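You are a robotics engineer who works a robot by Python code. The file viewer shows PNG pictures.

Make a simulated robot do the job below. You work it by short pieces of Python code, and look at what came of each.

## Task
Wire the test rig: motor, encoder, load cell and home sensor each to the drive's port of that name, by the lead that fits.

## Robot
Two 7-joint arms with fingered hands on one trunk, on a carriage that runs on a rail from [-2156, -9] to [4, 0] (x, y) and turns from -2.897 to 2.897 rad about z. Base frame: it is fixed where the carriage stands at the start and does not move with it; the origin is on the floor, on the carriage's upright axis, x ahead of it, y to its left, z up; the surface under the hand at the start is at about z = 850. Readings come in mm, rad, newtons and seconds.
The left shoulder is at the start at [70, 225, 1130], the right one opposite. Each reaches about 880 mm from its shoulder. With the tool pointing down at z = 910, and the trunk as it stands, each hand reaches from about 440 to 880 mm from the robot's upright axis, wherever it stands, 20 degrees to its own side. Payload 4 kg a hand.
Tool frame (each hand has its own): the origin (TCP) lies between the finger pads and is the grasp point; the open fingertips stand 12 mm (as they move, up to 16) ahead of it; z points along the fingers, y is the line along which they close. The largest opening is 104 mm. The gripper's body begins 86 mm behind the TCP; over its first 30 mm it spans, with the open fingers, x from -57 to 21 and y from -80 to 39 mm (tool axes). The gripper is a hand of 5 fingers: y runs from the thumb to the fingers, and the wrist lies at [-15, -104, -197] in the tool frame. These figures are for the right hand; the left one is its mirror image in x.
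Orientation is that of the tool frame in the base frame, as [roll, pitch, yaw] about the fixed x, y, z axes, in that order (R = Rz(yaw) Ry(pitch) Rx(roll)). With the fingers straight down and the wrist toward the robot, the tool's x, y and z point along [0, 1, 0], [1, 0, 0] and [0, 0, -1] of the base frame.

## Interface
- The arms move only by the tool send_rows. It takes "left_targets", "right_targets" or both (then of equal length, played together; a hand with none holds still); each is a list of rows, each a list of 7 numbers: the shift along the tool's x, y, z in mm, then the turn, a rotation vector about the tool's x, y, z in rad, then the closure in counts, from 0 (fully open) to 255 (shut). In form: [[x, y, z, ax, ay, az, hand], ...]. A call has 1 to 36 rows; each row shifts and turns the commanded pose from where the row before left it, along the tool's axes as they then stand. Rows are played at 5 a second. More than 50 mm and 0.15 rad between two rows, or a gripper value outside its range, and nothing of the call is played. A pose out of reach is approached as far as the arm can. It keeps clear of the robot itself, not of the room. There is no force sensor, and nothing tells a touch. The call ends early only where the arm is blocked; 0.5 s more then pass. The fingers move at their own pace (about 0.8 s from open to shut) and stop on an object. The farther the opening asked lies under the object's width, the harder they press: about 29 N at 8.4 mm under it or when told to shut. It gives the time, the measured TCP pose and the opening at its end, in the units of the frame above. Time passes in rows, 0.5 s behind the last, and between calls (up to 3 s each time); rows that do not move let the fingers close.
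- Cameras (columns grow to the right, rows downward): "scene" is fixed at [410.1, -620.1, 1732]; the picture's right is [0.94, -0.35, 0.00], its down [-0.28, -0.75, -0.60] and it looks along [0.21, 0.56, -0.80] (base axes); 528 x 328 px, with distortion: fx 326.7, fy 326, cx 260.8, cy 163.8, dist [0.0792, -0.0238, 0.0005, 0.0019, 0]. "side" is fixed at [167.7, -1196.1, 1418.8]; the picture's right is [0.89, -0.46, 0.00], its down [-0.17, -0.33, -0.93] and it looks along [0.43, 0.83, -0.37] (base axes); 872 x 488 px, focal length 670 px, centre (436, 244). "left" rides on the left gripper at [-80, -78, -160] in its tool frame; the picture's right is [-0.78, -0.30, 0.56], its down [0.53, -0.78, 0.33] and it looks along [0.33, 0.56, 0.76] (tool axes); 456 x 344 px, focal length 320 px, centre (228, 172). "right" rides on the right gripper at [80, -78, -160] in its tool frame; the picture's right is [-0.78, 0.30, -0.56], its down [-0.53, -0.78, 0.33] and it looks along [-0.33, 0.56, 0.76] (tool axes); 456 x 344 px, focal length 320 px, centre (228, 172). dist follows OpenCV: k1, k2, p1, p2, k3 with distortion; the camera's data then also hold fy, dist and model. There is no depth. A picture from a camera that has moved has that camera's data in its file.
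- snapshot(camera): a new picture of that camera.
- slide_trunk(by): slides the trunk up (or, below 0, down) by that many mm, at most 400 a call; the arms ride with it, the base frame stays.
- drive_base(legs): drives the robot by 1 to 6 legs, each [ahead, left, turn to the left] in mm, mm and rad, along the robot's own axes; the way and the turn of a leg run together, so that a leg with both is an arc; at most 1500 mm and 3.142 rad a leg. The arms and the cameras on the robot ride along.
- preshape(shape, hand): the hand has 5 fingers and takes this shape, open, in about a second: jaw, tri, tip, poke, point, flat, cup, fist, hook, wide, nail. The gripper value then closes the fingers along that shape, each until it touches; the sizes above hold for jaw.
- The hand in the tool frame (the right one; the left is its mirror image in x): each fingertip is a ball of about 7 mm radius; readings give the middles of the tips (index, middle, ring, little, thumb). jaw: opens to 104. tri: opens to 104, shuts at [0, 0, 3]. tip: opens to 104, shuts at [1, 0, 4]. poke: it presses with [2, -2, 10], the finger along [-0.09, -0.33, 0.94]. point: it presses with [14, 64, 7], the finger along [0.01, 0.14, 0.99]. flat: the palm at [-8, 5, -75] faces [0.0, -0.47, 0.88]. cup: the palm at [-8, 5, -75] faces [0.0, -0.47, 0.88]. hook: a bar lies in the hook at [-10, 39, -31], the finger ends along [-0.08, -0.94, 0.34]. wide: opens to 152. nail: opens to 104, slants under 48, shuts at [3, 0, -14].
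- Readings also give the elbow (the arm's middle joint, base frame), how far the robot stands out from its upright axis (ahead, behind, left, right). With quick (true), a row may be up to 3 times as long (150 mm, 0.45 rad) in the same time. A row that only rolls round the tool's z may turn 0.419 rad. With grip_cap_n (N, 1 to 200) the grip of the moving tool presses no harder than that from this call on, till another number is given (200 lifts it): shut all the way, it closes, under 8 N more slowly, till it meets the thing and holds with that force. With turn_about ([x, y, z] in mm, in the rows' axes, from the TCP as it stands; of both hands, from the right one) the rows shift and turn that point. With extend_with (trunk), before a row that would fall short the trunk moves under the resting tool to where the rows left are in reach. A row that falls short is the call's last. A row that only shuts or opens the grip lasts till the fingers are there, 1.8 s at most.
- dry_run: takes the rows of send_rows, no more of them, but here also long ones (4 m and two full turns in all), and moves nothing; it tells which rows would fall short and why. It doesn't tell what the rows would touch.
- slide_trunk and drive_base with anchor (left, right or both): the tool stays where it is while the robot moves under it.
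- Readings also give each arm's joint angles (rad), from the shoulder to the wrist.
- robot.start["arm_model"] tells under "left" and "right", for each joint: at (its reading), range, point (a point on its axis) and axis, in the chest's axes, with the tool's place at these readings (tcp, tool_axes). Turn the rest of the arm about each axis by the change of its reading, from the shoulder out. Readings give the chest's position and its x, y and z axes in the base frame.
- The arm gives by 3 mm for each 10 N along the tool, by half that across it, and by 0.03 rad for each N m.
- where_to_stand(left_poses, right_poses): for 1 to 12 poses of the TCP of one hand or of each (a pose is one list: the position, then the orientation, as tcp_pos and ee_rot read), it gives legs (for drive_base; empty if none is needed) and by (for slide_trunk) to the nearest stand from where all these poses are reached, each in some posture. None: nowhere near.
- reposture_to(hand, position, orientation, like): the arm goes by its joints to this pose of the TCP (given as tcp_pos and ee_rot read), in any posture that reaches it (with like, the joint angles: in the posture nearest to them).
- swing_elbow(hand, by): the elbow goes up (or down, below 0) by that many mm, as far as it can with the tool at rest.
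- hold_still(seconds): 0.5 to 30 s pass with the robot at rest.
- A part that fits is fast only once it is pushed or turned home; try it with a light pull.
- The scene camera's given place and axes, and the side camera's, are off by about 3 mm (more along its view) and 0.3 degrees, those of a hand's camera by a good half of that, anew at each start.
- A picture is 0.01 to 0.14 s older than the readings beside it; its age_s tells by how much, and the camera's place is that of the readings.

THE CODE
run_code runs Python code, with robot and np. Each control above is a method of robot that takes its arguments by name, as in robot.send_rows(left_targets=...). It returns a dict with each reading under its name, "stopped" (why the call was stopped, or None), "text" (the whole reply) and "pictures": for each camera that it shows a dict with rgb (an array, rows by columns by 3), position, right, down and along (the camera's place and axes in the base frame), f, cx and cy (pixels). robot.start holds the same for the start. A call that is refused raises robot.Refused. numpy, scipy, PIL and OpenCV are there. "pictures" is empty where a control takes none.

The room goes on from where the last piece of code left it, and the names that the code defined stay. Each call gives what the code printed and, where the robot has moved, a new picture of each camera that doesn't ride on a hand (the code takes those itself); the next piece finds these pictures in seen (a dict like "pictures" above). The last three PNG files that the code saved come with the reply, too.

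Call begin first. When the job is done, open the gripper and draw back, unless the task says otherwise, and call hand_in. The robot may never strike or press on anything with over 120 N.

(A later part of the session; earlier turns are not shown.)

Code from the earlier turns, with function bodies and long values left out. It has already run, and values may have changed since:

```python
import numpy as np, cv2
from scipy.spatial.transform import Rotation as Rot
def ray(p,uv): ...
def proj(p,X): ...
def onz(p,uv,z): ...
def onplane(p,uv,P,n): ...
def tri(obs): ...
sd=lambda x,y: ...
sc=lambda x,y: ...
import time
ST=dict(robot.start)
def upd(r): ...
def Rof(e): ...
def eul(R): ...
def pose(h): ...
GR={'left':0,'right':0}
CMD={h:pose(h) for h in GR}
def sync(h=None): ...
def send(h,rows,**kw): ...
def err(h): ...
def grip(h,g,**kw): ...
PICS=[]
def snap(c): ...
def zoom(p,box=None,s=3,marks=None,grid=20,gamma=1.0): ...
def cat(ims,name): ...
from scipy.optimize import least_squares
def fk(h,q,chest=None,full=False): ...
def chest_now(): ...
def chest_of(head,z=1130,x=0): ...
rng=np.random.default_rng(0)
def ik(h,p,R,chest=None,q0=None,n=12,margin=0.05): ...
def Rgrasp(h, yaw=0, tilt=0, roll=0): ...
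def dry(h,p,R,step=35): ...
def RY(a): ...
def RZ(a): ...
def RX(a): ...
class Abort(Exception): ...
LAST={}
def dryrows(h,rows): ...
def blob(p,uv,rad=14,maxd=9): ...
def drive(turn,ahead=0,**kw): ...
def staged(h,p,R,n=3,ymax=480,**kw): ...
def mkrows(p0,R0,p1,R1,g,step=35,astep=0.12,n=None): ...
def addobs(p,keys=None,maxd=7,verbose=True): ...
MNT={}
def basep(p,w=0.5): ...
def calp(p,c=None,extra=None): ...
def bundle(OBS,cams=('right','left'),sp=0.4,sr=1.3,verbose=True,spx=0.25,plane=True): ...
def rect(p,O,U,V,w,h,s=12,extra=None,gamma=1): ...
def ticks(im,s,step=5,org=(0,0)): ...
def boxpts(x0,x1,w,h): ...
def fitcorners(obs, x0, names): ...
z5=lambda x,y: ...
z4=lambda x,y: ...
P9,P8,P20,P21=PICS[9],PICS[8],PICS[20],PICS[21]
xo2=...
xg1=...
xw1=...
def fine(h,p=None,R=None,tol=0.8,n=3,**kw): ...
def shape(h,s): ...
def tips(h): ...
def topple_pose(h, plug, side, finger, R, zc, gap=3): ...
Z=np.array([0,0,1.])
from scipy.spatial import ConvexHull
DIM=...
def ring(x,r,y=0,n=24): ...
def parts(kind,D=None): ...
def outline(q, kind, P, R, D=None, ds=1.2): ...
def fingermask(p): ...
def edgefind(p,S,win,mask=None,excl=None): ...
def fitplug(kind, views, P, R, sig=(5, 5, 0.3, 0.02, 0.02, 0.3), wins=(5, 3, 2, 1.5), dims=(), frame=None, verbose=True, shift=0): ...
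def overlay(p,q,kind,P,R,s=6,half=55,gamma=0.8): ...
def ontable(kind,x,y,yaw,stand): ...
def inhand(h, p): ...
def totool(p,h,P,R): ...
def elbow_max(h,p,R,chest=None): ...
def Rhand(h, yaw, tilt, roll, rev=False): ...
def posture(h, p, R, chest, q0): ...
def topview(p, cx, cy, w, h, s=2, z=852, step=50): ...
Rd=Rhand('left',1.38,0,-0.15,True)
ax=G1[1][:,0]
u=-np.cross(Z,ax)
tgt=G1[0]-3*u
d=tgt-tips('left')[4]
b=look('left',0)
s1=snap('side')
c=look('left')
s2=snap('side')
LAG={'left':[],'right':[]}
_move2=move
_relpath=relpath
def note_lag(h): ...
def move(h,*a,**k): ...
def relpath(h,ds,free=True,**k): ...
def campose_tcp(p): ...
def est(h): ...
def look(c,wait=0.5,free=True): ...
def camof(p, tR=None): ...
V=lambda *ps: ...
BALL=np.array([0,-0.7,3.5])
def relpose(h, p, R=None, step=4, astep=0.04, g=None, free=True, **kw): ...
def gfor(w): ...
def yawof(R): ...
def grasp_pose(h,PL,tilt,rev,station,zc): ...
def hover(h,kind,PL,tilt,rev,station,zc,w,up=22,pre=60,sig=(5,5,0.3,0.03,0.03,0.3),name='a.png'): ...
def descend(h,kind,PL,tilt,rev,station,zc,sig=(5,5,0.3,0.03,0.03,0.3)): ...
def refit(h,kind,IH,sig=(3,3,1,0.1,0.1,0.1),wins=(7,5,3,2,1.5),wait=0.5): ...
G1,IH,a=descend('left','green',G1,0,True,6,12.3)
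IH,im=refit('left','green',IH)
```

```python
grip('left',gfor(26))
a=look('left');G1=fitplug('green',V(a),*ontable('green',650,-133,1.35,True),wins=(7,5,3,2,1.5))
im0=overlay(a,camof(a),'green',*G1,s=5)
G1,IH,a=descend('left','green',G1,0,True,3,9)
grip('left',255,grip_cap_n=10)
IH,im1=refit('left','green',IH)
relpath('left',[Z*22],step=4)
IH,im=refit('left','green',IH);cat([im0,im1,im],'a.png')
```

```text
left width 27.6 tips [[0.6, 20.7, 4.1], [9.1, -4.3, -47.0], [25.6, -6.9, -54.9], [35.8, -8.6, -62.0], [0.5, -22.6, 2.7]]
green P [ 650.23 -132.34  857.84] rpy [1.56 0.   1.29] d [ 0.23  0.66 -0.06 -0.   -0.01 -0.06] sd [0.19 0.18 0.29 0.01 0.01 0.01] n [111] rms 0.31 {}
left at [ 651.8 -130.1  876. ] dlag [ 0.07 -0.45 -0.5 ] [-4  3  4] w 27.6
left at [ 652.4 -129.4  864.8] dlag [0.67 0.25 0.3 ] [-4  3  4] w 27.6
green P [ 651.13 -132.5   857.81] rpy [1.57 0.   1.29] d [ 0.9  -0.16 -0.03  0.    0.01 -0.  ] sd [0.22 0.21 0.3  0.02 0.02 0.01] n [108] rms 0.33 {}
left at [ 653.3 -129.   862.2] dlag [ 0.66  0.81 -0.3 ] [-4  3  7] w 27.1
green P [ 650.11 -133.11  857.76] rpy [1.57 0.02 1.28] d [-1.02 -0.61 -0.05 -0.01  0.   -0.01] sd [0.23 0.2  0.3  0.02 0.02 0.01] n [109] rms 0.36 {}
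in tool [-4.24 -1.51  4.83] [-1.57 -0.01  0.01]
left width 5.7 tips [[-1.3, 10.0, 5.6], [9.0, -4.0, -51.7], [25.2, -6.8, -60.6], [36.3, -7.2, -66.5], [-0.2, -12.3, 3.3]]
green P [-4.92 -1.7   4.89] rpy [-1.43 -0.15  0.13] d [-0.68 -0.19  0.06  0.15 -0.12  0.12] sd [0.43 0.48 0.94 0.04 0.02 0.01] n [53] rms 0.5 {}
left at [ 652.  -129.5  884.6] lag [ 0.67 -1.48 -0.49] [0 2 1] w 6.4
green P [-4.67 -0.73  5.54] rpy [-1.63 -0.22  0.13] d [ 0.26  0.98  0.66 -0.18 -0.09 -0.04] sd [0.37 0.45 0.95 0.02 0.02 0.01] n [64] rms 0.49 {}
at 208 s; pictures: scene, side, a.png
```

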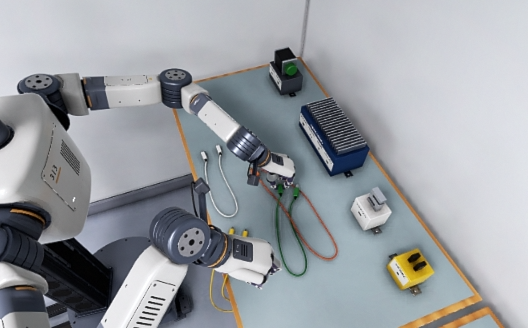

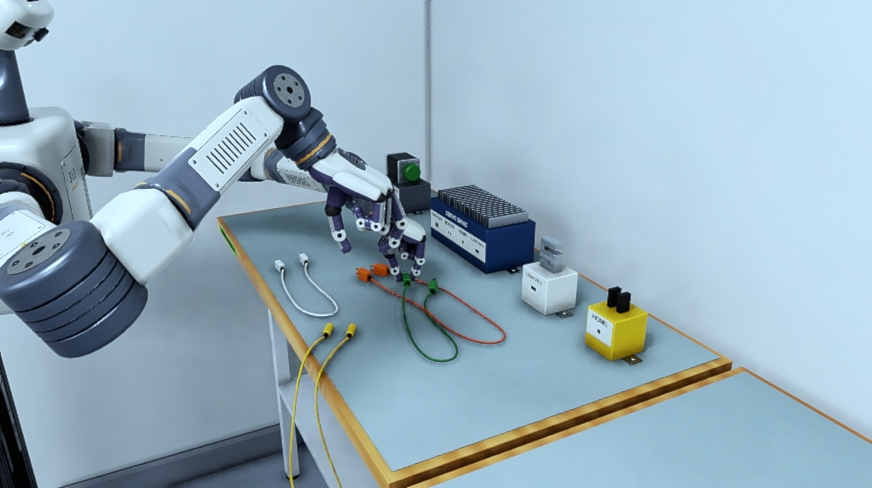

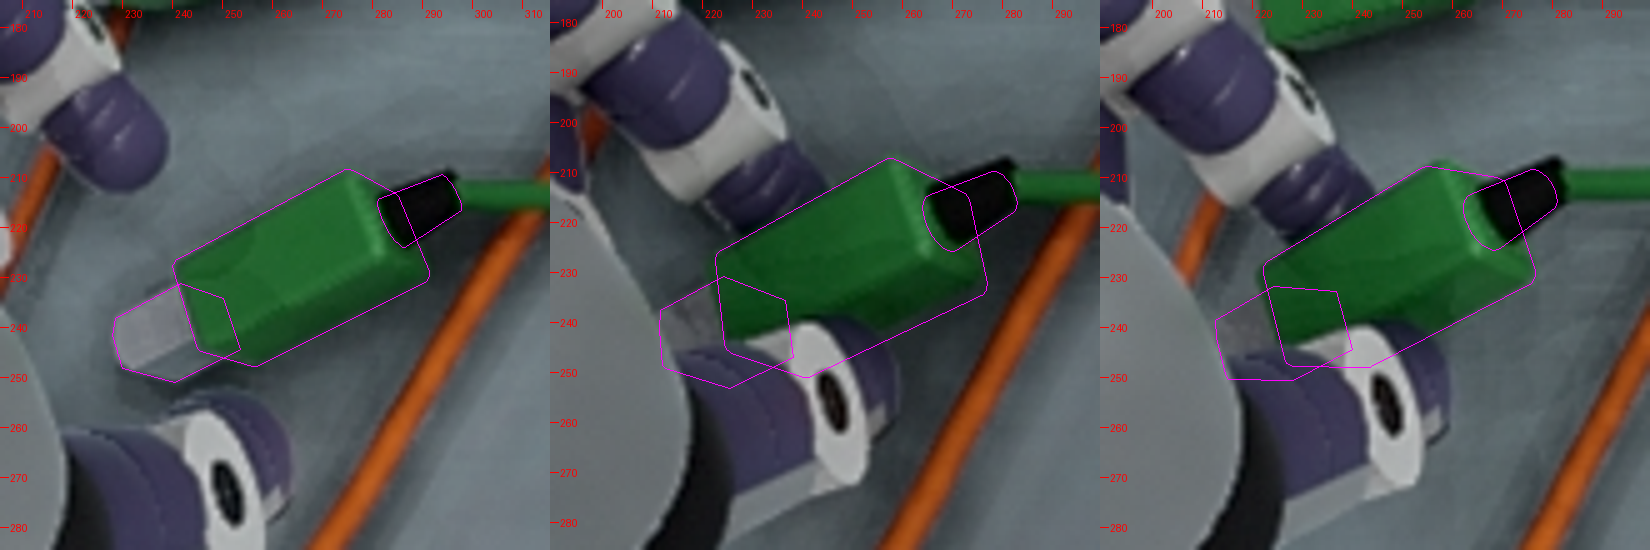

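```python
move('left',[575,-135,888],Rhand('left',1.5,0,0,True),step=15)
look('left')
relpose('left',np.array([575,-135,863.0]),step=4)
grip('left',gfor(30))
relpath('left',[Z*45],step=8)
a=look('left');G1=fitplug('green',V(a),*ontable('green',575,-139,1.55,True),wins=(7,5,3,2,1.5))
move('left',[600,-20,930],Rhand('left',1.8,0.43,0,True))
b=look('left');s=snap('scene')
O2=fitplug('orange',V(b),*ontable('orange',640,-27,1.95,True),wins=(9,7,5,3,2,1.5))
O1=fitplug('orange',V(b),*ontable('orange',600,-39,1.84,True),wins=(9,7,5,3,2,1.5))
cat([zoom(b,s=2),overlay(b,camof(b),'orange',*O2)],'a.png');topview(s,640,-40,1100,500,s=1.6).save('b.png')
```

```text
left at [ 575.4 -135.2  886.6] err [ 0.4 -0.2 -1.4] [-6 -4 -3] w 6.5 elb [438.4, 205.3, 1056.4]
left at [ 575.6 -134.5  864. ] dlag [0.6 0.5 1. ] [-2  1 -3] w 6.5
left width 32.4 tips [[-0.1, 23.6, 4.8], [8.0, -4.4, -46.7], [25.3, -7.4, -56.1], [36.4, -7.8, -62.8], [0.2, -23.9, 2.8]]
left at [ 574.3 -135.3  908.3] lag [-0.72 -0.41 -0.51] [-6 -4 -3] w 32.4
green P [ 573.92 -138.42  857.85] rpy [ 1.55 -0.    1.49] d [-1.08  0.58 -0.05 -0.   -0.02 -0.06] sd [0.14 0.32 0.3  0.02 0.01 0.01] n [86] rms 0.34 {}
left at [600.3 -20.4 932.6] err [ 0.3 -0.4  2.6] [4 0 2] w 32.4 elb [402.2, 354.2, 1041.7]
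orange P [640.82 -31.61 860.79] rpy [ 1.57 -0.01  2.25] d [ 0.82 -4.61 -0.01  0.01  0.    0.3 ] sd [0.2  0.14 0.3  0.02 0.01 0.01] n [80] rms 0.47 {}
orange P [600.76 -38.6  860.8 ] rpy [ 1.57 -0.01  1.85] d [ 0.76  0.4  -0.    0.01 -0.    0.01] sd [0.14 0.2  0.3  0.02 0.01 0.01] n [67] rms 0.36 {}
at 218 s; pictures: scene, side, a.png, b.png
```

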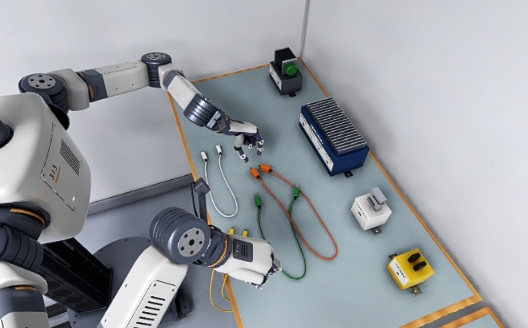

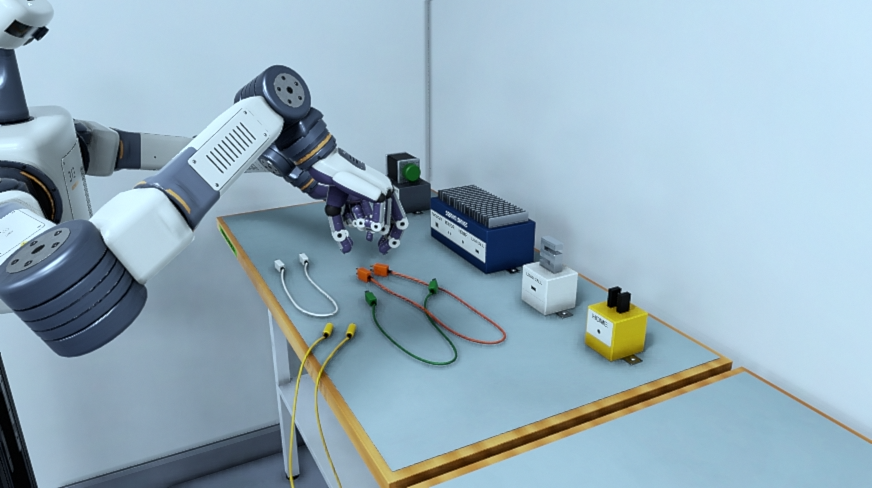

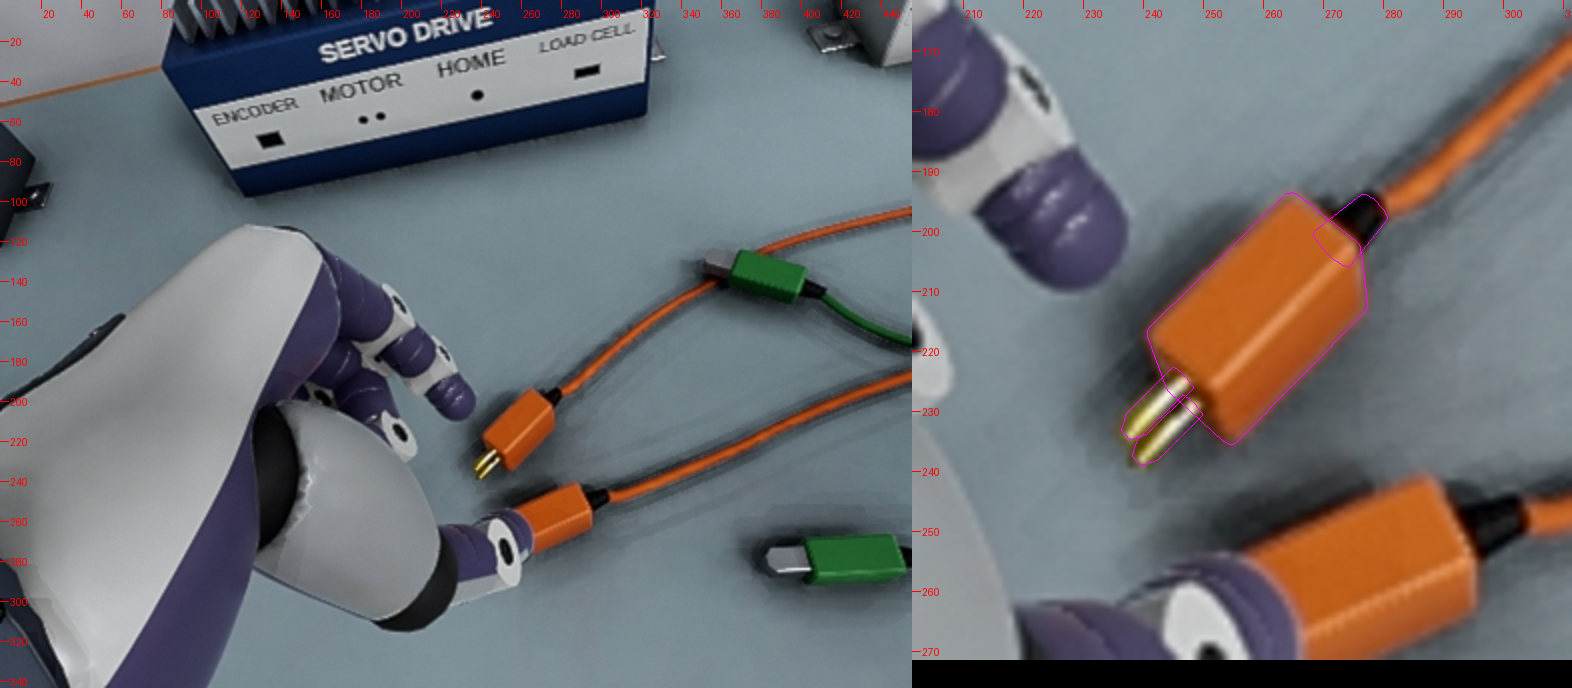

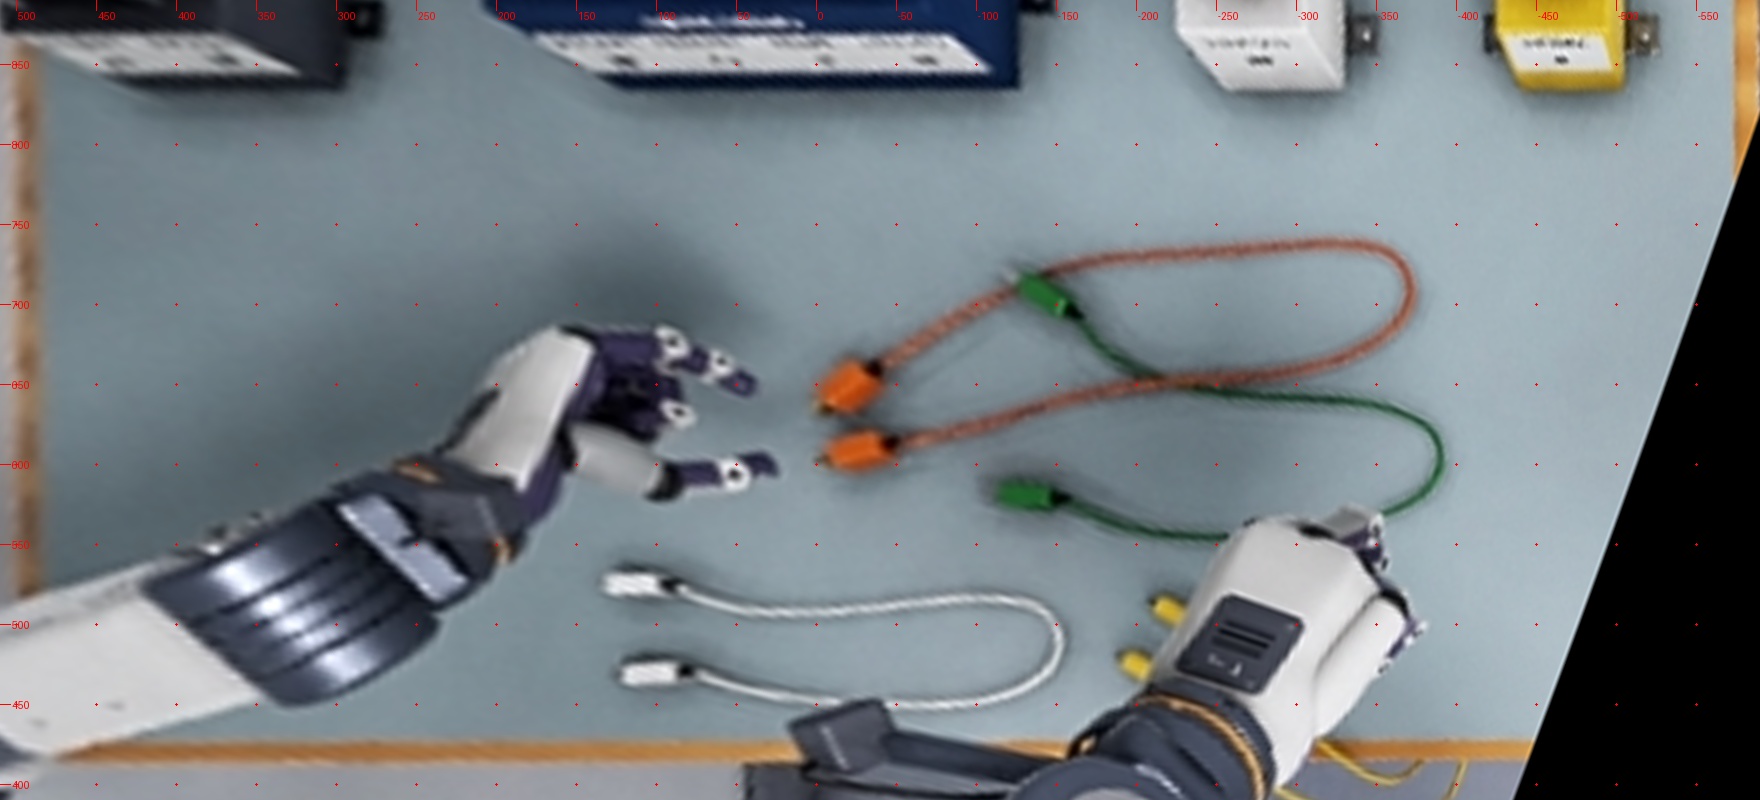

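```python
P,R=ontable('green',701,-146,0.95,True)
G2=fitplug('green',V(b),P+Z*2.5,RZ(0.95)@RY(-0.15)@RX(np.pi/2),sig=(5,5,1,0.15,0.15,0.3),wins=(9,7,5,3,2,1.5))
move('left',[680,-120,925],Rhand('left',1.2,0,0,True))
G2=hover('left','green',G2,0,True,-5,9.5,26,pre=0,up=26,sig=(4,4,1,0.15,0.15,0.2))
```

```text
green P [ 701.52 -154.45  860.51] rpy [ 0.97 -0.05  1.02] d [ 0.52 -8.45  0.11 -0.41 -0.44  0.01] sd [0.7  0.46 0.97 0.03 0.03 0.02] n [67] rms 0.67 {}
left at [ 681.6 -120.3  924.4] err [ 1.6 -0.3 -0.6] [1 2 2] w 32.4 elb [442.0, 210.7, 1084.4]
left at [ 698.6 -156.6  889. ] err [-0.9   2.47  0.  ] [3 0 3] w 27.5 elb [435.6, 171.0, 1074.4]
green P [ 697.3  -156.27  860.22] rpy [0.79 0.34 0.76] d [-4.22 -1.82 -0.28 -0.41  0.1  -0.23] sd [0.56 0.39 0.98 0.03 0.03 0.01] n [48] rms 0.69 {}
at 222 s; pictures: scene, side, a.png
```

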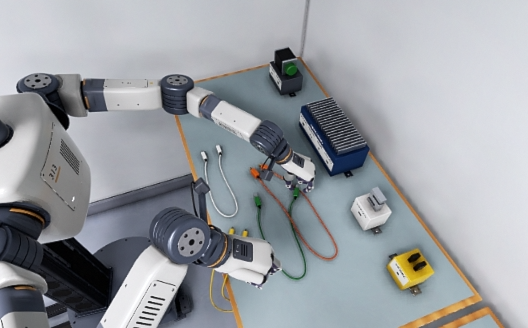

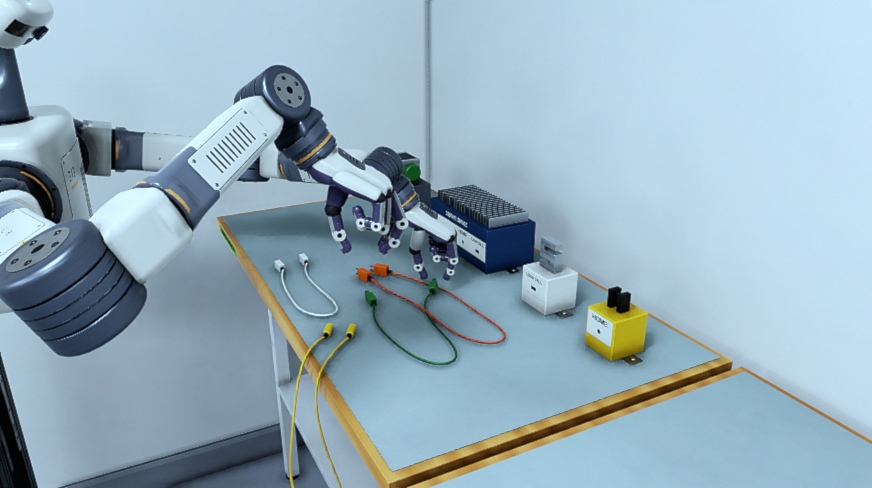

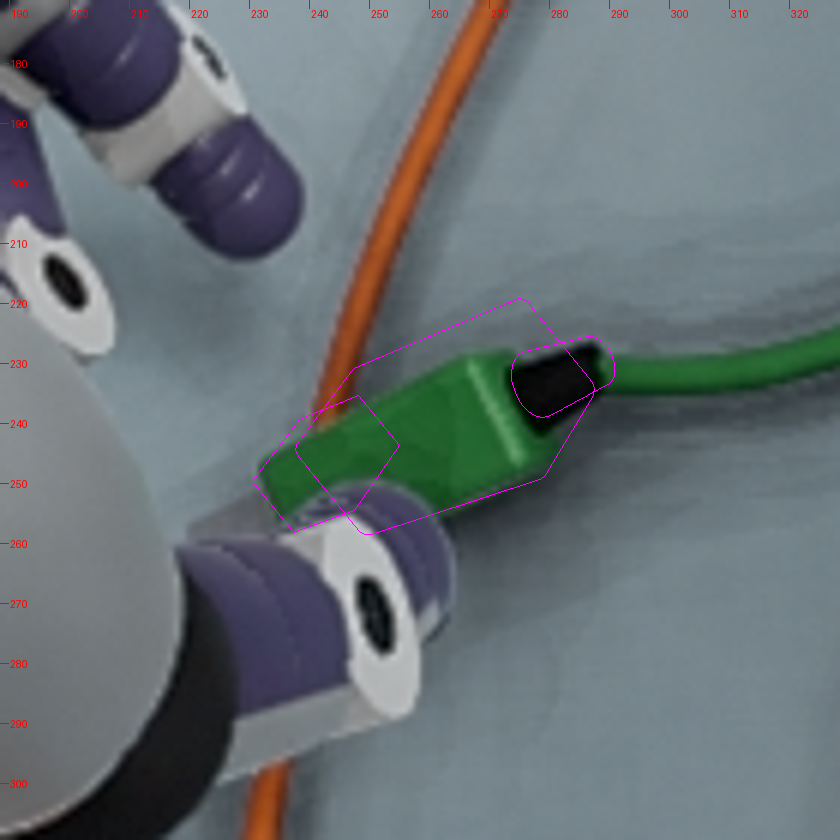

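```python
BOOT=dict(r0=3.7,r1=2.7,l=9.6)
_parts=parts
def parts(kind,D=None):
    D=D or DIM[kind];o=_parts(kind,D);L=D['L']/2
    o[-1]=np.vstack([ring(-L,D.get('r0',BOOT['r0'])),ring(-L-D.get('bl',BOOT['l']),D.get('r1',BOOT['r1']))]);return o
def bodyness(p,kind):
    k='bn'+kind
    if k not in p:
        im=p['rgb'].astype(np.float32);r,g,b=im[...,0],im[...,1],im[...,2]
        p[k]={'green':(g-np.maximum(r,b))/(g+12)/0.45,'orange':(r-b)/(r+12)/0.75,'yellow':(np.minimum(r,g)-b)/(r+12)/0.6,'white':(r-0.0*b)/np.percentile(r,99.5)*2}[kind].astype(np.float32)
    return p[k]
def outline(q,kind,P,R,D=None,ds=1.2):
    ps=parts(kind,D);uvs=[proj(q,P+x@R.T) for x in ps];hs=[ConvexHull(u) for u in uvs];S=[]
    cam=R.T@(q['position']-P);L=(D or DIM[kind])['L']/2;nb=len(ps)-1
    def front(k,m):
        # does part m hide part k
        if k==0: return (cam[0]<-L) if m==nb else (cam[0]>L)
        if m==0: return not((cam[0]<-L) if k==nb else (cam[0]>L))
        return True
    for k in range(len(ps)):
        v=hs[k].vertices
        for i,j in zip(v,np.roll(v,-1)):
            e=uvs[k][j]-uvs[k][i];l=np.linalg.norm(e)
            if l<2.5: continue
            if 0<k<nb and abs(ps[k][i,0]-L)<1e-6 and abs(ps[k][j,0]-L)<1e-6 and cam[0]<L+40: continue
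            n=np.array([e[1],-e[0]])/l
            for t in (np.arange(int(l/ds))+.5)/int(l/ds):
                uv=uvs[k][i]+t*e
                if any(front(k,m) and (hs[m].equations[:,:2]@uv+hs[m].equations[:,2]).max()<1.0 for m in range(len(ps)) if m!=k): continue
                S.append((k,i,j,t,uv,n))
    return S,uvs,hs
def edgefind(p,S,win,mask,kind):
    if 'f32' not in p: p['f32']=p['rgb'].astype(np.float32)
    B=bodyness(p,kind);nb=3 if kind=='orange' else 2
    s=np.arange(-win-2,win+2.01,0.25);out=[];tot=0;excl=p.get('excl')
    for k,i,j,t,uv,n in S:
        x,y=int(round(uv[0])),int(round(uv[1]))
        if not(3<=x<p['rgb'].shape[1]-3 and 3<=y<p['rgb'].shape[0]-3): continue
        if mask is not None and mask[y,x]: continue
        if excl is not None and excl(uv): continue
        tot+=1
        pts=(uv+s[:,None]*n).astype(np.float32)
        c=cv2.remap(p['f32'],pts[None,:,0],pts[None,:,1],cv2.INTER_CUBIC)[0]
        g=np.linalg.norm(c[10:-4]-c[4:-10],axis=1);ss=s[7:-7];sc=g.copy()
        if k==0:
            bb=cv2.remap(B,pts[None,:,0],pts[None,:,1],cv2.INTER_LINEAR)[0]
            if kind=='white': sc=g*(bb[4:-10]>bb[10:-4])*np.clip(bb[:-14]-0.6,0,1)
            else:
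                g=np.maximum(bb[4:-10]-bb[10:-4],0)*70*0.6+g*0.4;sc=g*np.clip((bb[:-14]-bb[14:])*2,0,1)
        elif k==nb:
            l=c.max(1);sc=g*(l[:-14]<45)*(l[14:]>l[:-14]+10)
        b=np.argmax(sc*np.exp(-0.5*(ss/(win*0.9))**2))
        if sc[b]<10: continue
        while 0<b<len(g)-1 and max(g[b-1],g[b+1])>g[b]: b+=1 if g[b+1]>g[b-1] else -1
        if b in(0,len(g)-1) or g[b]<14: continue
        dd=0.5*(g[b-1]-g[b+1])/(g[b-1]-2*g[b]+g[b+1]-1e-9)
        out.append((k,i,j,t,uv+(ss[b]+0.25*dd)*n,n,min(1,g[b]/40)))
    return out
FIT={}
def fitplug(kind,views,P,R,sig=(5,5,0.3,0.02,0.02,0.3),wins=(5,3,2,1.5),dims=(),frame=None,verbose=True,shift=0,starts=None):
    P0=np.array(P,float);D0=dict(DIM[kind]);D0.setdefault('r0',BOOT['r0']);D0.setdefault('r1',BOOT['r1']);D0.setdefault('bl',BOOT['l'])
    nd=len(dims);ns=2*(len(views)-1) if shift else 0
    Fm=np.eye(3) if frame is None else frame
    def un(x):
        D=dict(D0)
        for i,k in enumerate(dims): D[k]=D0[k]+x[6+i]
        return P0+Fm@x[:3],Rot.from_rotvec(Fm@x[3:6]).as_matrix()@R,D
    def sh(x,vi): return x[6+nd+2*(vi-1):6+nd+2*vi] if (shift and vi>0) else np.zeros(2)
    masks=[fingermask(p) if p['cam'] in GR else None for p,q in views];best=None
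    for st in (starts or [np.zeros(6)]):
        x=np.r_[st,np.zeros(nd+ns)]
        for win in wins:
            Pc,Rc,D=un(x);Es=[]
            for vi,((p,q),m) in enumerate(zip(views,masks)):
                S=[(k,i,j,t,uv+sh(x,vi),n) for k,i,j,t,uv,n in outline(q,kind,Pc,Rc,D)[0]]
                E_=edgefind(p,S,win,m,kind);off=np.cumsum([0]+[len(a) for a in parts(kind,D)])
                Es.append([np.array(a) for a in zip(*[(off[k]+i,off[k]+j,t,m_,n,w) for k,i,j,t,m_,n,w in E_])] if E_ else None)
            def res(x):
                Pc,Rc,D=un(x);X=Pc+np.vstack(parts(kind,D))@Rc.T;r=[]
                for vi,((p,q),E_) in enumerate(zip(views,Es)):
                    if E_ is None: continue
                    i,j,t,m,n,w=E_;uv=proj(q,X)+sh(x,vi)
                    r.append((((uv[i]*(1-t[:,None])+uv[j]*t[:,None]-m)*n).sum(1),w))
                return r
            def f(x):
                c=win/4
                return np.concatenate([w*np.sign(e)*c*np.sqrt(np.log1p((e/c)**2))/0.6 for e,w in res(x)]+[x[:6]/np.array(sig),x[6:6+nd]/1.5,x[6+nd:]/max(shift,1e-3)])
            s=least_squares(f,x,x_scale=np.r_[1,1,1,.05,.05,.05,np.ones(nd+ns)],max_nfev=25);x=s.x
        score=sum((w*np.exp(-0.5*(e/0.5)**2)).sum() for e,w in res(x))-0.5*np.sum((x[:6]/np.array(sig))**2)
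        if best is None or score>best[0]: best=(score,x,s,[0 if e is None else len(e[0]) for e in Es])
    score,x,s,n=best;Pc,Rc,D=un(x);sdv=np.sqrt(np.diag(np.linalg.inv(s.jac.T@s.jac)));FIT.update(x=x,sd=sdv,score=score,D=D)
    if verbose: print(kind,'P',Pc,'rpy',eul(Rc).round(3),'d',x.round(2),'sd',sdv[:6].round(2),'n',n,'score',round(score),{k:round(float(D[k]),2) for k in dims})
    return Pc,Rc
def rstarts(n,sp=4,sr=0.2,frame_z=True):
    return [np.zeros(6)]+[np.r_[rng.normal(0,sp,2),0 if frame_z else rng.normal(0,1),rng.normal(0,sr,3)] for i in range(n)]
a=PICS[-1];print(a['cam'],a['id'])
t0=time.time()
G2=fitplug('green',V(a,b),np.array([702,-147,860.5]),RZ(0.95)@RY(-0.15)@RX(np.pi/2),sig=(6,6,2,0.3,0.3,0.3),wins=(8,5,3,2,1.5),shift=1.5,starts=rstarts(8))
print(time.time()-t0)
ims=[overlay(x,camof(x),'green',*G2,s=5) for x in (a,b)]
for kind,x,ps,dims in [('white',xw1,(P20,P21),('W','T','tl','r0','r1','bl')),('green',xg1,(P8,PICS[7]),('W','T','tl','r0','r1','bl')),('orange',xo2,(P9,P8),('W','T','tl','r0','r1','bl'))]:
    fitplug(kind,V(*ps),*ontable(kind,x[0],x[1],x[2],True),dims=dims,shift=1.0,sig=(5,5,1,0.02,0.02,0.3))
cat(ims,'a.png')
```

```text
left 72
green P [ 697.66 -150.9   860.81] rpy [ 1.28 -0.03  0.98] d [-4.34 -3.9   0.31 -0.26 -0.16  0.    1.55 -0.69] sd [0.54 0.25 0.89 0.02 0.01 0.01] n [96, 120] score 171 {}
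8.266418695449829
white P [537.82 350.81 857.42] rpy [ 1.59 -0.01  1.5 ] d [-0.06 -0.39 -0.78  0.01  0.02  0.    0.16  0.03 -0.02  0.49 -0.03 -0.   -0.91  0.16] sd [0.33 0.15 0.75 0.01 0.01 0.01] n [123, 127] score 214 {'W': 16.56, 'T': 11.73, 'tl': 9.58, 'r0': 4.19, 'r1': 2.67, 'bl': 9.6}
green P [ 648.84 -134.24  858.39] rpy [1.57 0.   1.44] d [ 0.41 -0.68  0.49 -0.   -0.    0.07  1.03  2.26 -0.1  -1.36 -1.8  -0.28 -0.81 -0.92] sd [0.58 0.16 0.75 0.01 0.02 0.01] n [131, 109] score 184 {'W': 16.83, 'T': 16.16, 'tl': 13.4, 'r0': 2.34, 'r1': 0.9, 'bl': 9.32}
orange P [637.83 -27.91 862.11] rpy [1.59 0.   1.91] d [-0.6  -1.14  1.31 -0.01  0.02 -0.   -0.32  0.13 -0.22  0.42  0.05  0.01 -0.7  -0.84] sd [0.5  0.15 0.61 0.01 0.02 0.01] n [132, 122] score 209 {'W': 21.28, 'T': 14.03, 'tl': 10.98, 'r0': 4.12, 'r1': 2.75, 'bl': 9.61}
at 222 s; pictures: a.png
```

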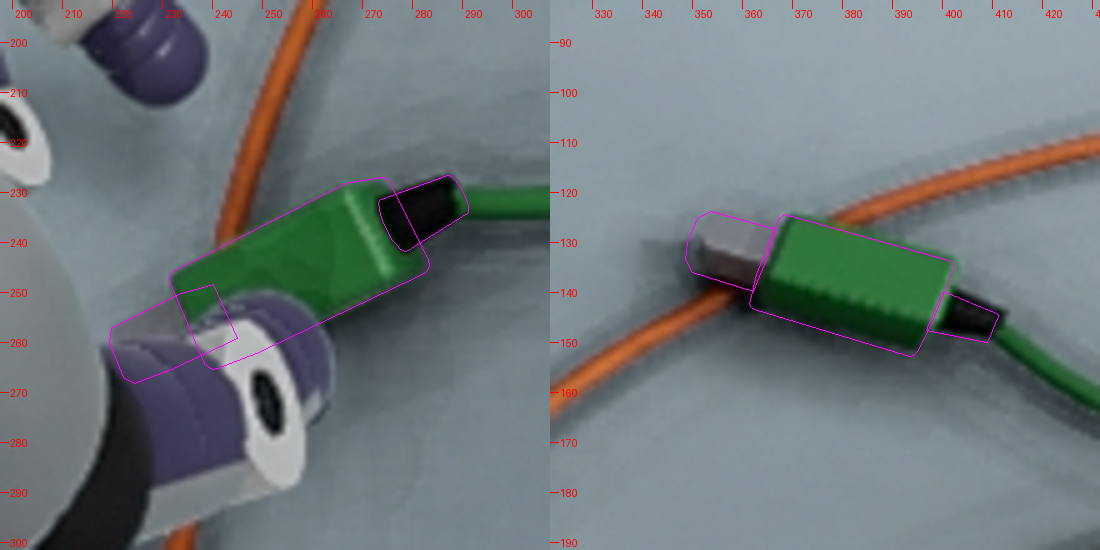

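```python
BOOT.update(r0=4.15);DIM['orange'].update(W=21.5,T=14,tl=11.0)
G2,IH,a=descend('left','green',G2,0,True,-4,9.5,sig=(3,3,1,0.05,0.05,0.1))
grip('left',255,grip_cap_n=8)
IH,im1=refit('left','green',IH,sig=(3,3,1,0.2,0.2,0.2))
relpath('left',[Z*18],step=4)
IH,im=refit('left','green',IH);cat([overlay(a,camof(a),'green',*G2,s=5),im1,im],'a.png')
```

```text
left at [ 696.3 -156.2  876.6] dlag [ 0.3 -1.6 -0.4] [-3  0 -1] w 27.5
left at [ 695.6 -155.2  862.9] dlag [-0.4 -0.6 -2.1] [-3  0 -1] w 27.5
green P [ 698.59 -151.54  860.43] rpy [ 1.31 -0.01  0.98] d [ 0.93 -0.65 -0.38  0.    0.03  0.  ] sd [0.59 0.2  0.81 0.03 0.02 0.02] n [120] score 84 {}
left at [ 697.7 -155.2  862.2] dlag [ 0.76  0.05 -0.8 ] [-3  0 -3] w 27.1
green P [ 699.45 -152.28  860.07] rpy [ 1.22 -0.    0.93] d [ 0.86 -0.73 -0.36 -0.05 -0.07 -0.05] sd [0.6  0.2  0.82 0.04 0.03 0.02] n [118] score 78 {}
in tool [3.8  0.33 2.8 ] [-1.92  0.    0.05]
left width 7.8 tips [[-0.5, 10.9, 3.9], [7.7, -3.9, -53.0], [25.8, -7.3, -61.0], [35.6, -7.5, -66.9], [-0.5, -13.2, 2.7]]
green P [3.13 0.09 3.04] rpy [-1.71 -0.15  0.13] d [-0.67 -0.24  0.24  0.22 -0.14  0.1 ] sd [0.52 0.47 0.95 0.03 0.04 0.02] n [65] score 42 {}
left at [ 696.2 -157.6  881.3] lag [-1.43 -0.41 -0.5 ] [-2  2  0] w 7.3
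green P [3.41 0.09 3.28] rpy [-1.74 -0.2   0.14] d [ 0.28  0.01  0.25 -0.02 -0.05  0.01] sd [0.52 0.45 0.95 0.02 0.04 0.02] n [65] score 48 {}
at 229 s; pictures: scene, side, a.png
```

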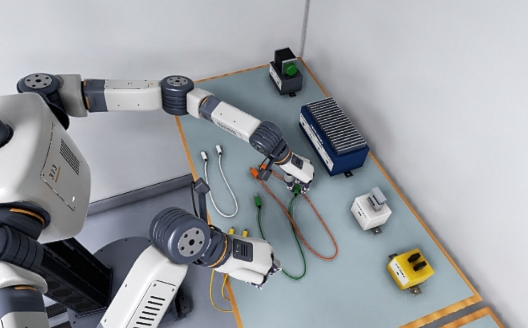

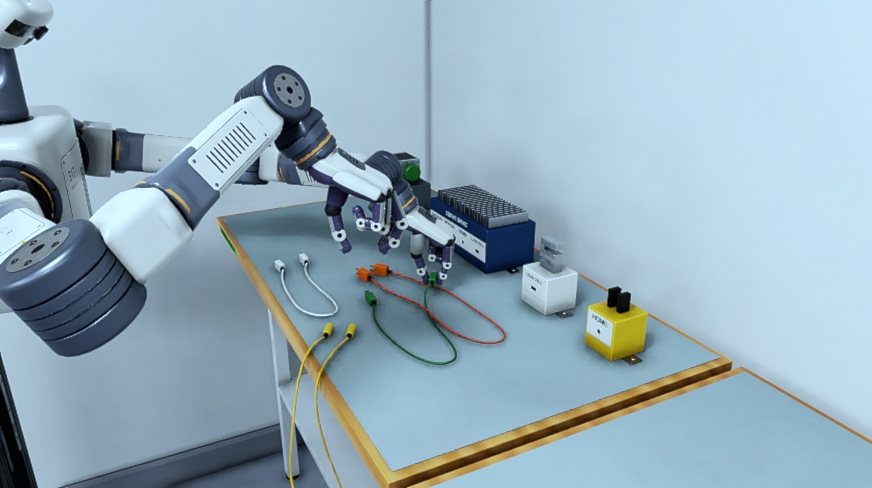

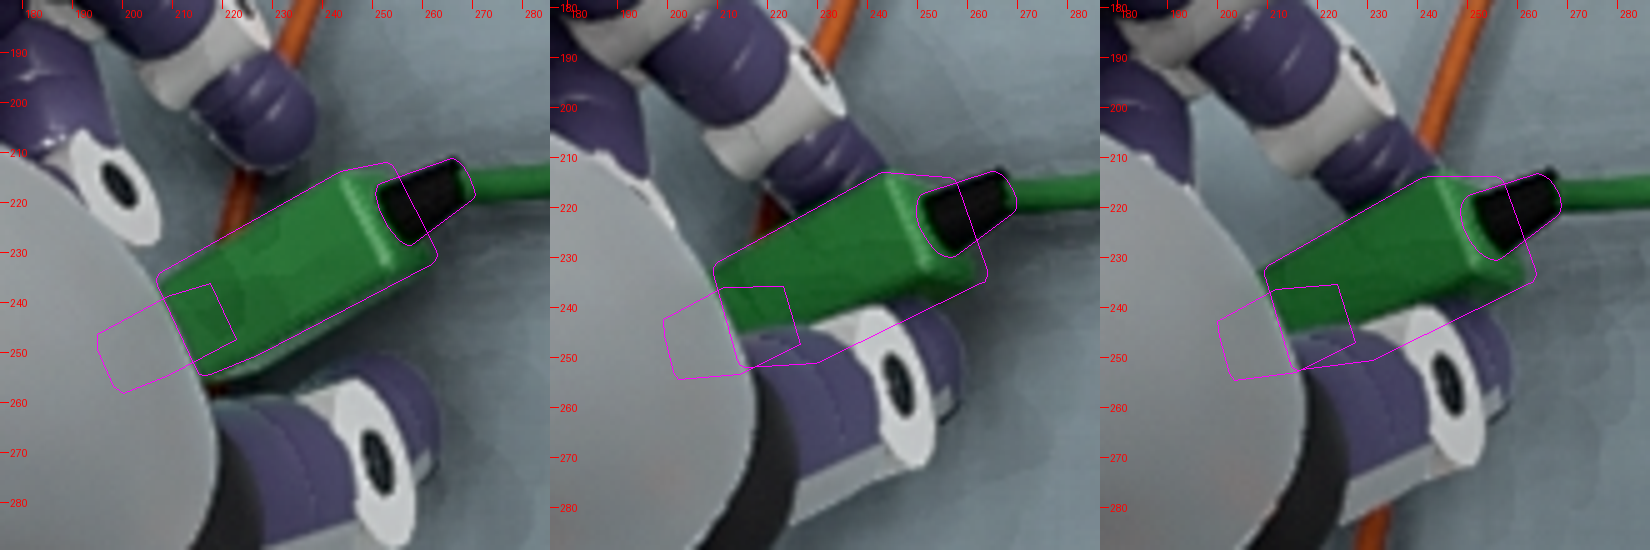

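```python
move('left',[674,-165,882],Rhand('left',1.25,0,0,True),step=10)
look('left')
relpose('left',np.array([674,-165,862.5]),step=4)
grip('left',gfor(28))
relpath('left',[Z*45],step=8)
a=look('left');G2=fitplug('green',V(a),*ontable('green',675,-162,1.25,True),wins=(7,5,3,2,1.5),sig=(5,5,.3,.1,.1,.3))
im=overlay(a,camof(a),'green',*G2,s=5);im.save('b.png')
move('left',[645,-45,925],Rhand('left',2.0,0.43,0,True))
O2=hover('left','orange',O2,0.43,True,6,10.5,22,pre=0,up=26)
```

```text
left at [ 676.  -163.6  881.4] err [ 2.   1.4 -0.6] [0 2 4] w 7.3 elb [437.4, 169.9, 1069.3]
left at [ 673.4 -167.6  862.8] dlag [-0.6 -2.6  0.3] [2 0 0] w 7.3
left width 31.8 tips [[0.1, 22.5, 3.8], [9.1, -4.0, -48.0], [24.8, -7.6, -58.4], [36.7, -7.5, -63.0], [-0.4, -23.1, 2.8]]
left at [ 672.2 -164.7  909.1] lag [-0.16  1.89  1.05] [1 2 2] w 31.9
green P [ 674.57 -162.07  857.85] rpy [1.53 0.01 1.24] d [-0.43 -0.07 -0.05 -0.03 -0.03 -0.01] sd [0.17 0.21 0.3  0.05 0.02 0.02] n [94] score 83 {}
left at [645.3 -45.1 926. ] err [ 0.3 -0.1  1. ] [-1 -3 -4] w 31.9 elb [418.9, 299.0, 1039.5]
left at [637.9 -26.1 888.9] err [ 1.22 -0.73 -0.78] [-2 -5  1] w 24.7 elb [414.1, 289.4, 1019.2]
orange P [640.22 -30.13 860.85] rpy [ 1.6  -0.01  2.25] d [-0.6   1.49  0.05 -0.02  0.03  0.  ] sd [0.15 0.11 0.3  0.01 0.02 0.01] n [106] score 86 {}
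at 241 s; pictures: scene, side, b.png, a.png
```

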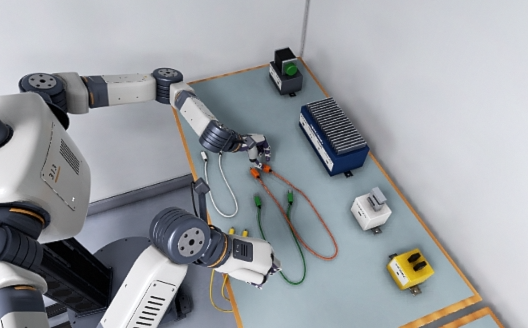

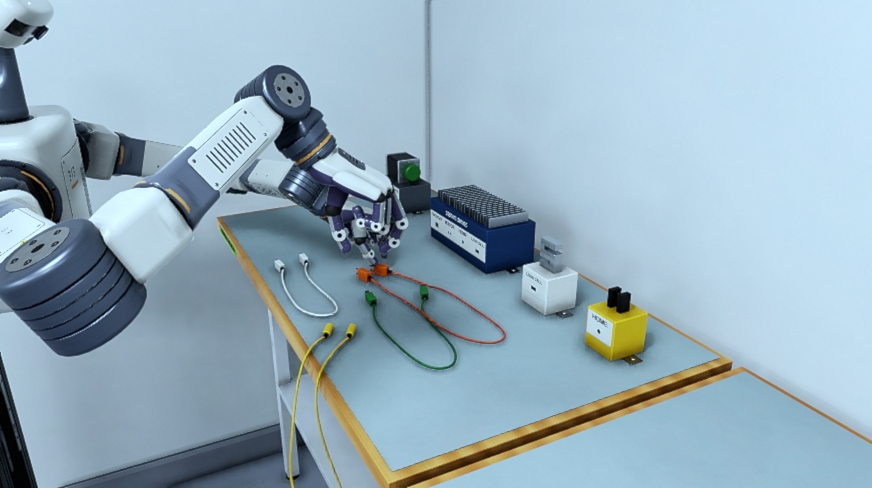

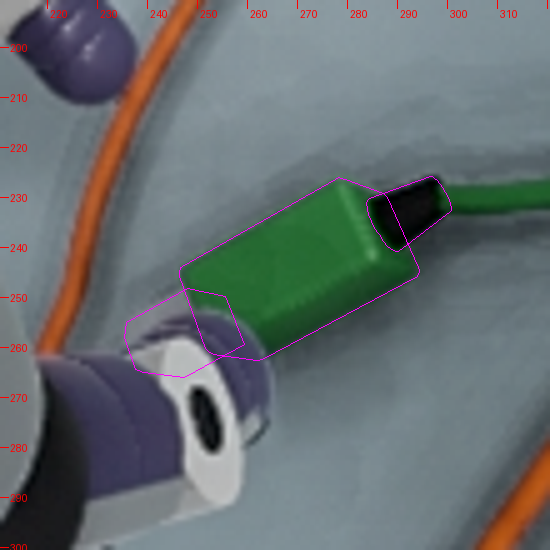

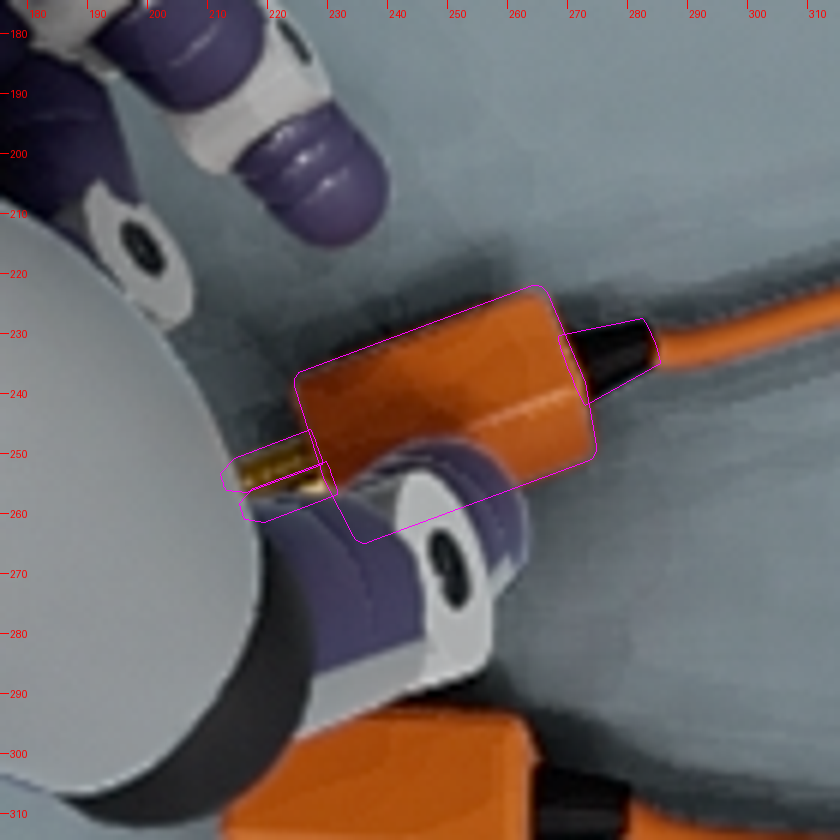

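```python
O2,IH,a=descend('left','orange',O2,0.43,True,6,10.5)
grip('left',255,grip_cap_n=10)
IH,im1=refit('left','orange',IH)
relpath('left',[Z*30],step=4)
IH,im=refit('left','orange',IH);cat([overlay(a,camof(a),'orange',*O2,s=5),im1,im],'a.png')
```

```text
left at [635.4 -24.3 874.8] dlag [-0.66 -0.41 -2.88] [-1  5 -5] w 25.2
left at [637.  -23.5 866.1] dlag [0.94 0.39 0.42] [1 5 5] w 25.2
orange P [639.81 -30.85 861.02] rpy [ 1.6  -0.02  2.26] d [-0.41 -0.73  0.18  0.    0.01  0.  ] sd [0.12 0.1  0.29 0.01 0.01 0.01] n [163] score 131 {}
left at [635.5 -25.2 865.1] dlag [-0.13 -0.56  1.42] [-1  7  0] w 22.6
orange P [639.48 -30.74 861.18] rpy [ 1.59 -0.01  2.25] d [-0.33  0.11  0.15 -0.   -0.02 -0.  ] sd [0.12 0.1  0.28 0.01 0.01 0.01] n [164] score 134 {}
in tool [-5.26 -0.68  5.41] [-1.55  0.44  0.  ]
left width 10.2 tips [[-0.9, 12.2, 4.2], [9.1, -2.6, -53.0], [24.7, -6.4, -61.2], [35.6, -6.1, -66.2], [0.4, -12.2, 3.4]]
orange P [-5.99  0.1   3.88] rpy [-1.52  0.44  0.06] d [-0.73  0.77 -1.52  0.03  0.01  0.05] sd [0.28 0.33 0.71 0.01 0.02 0.01] n [130] score 96 {}
left at [636.1 -24.4 893.8] lag [ 1.73 -0.63 -1.57] [ 0 -3  2] w 10.7
orange P [-5.87 -0.02  3.47] rpy [-1.57  0.47  0.05] d [ 0.12 -0.12 -0.42 -0.05  0.03  0.01] sd [0.25 0.28 0.62 0.01 0.02 0.01] n [129] score 110 {}
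at 249 s; pictures: scene, side, a.png
```

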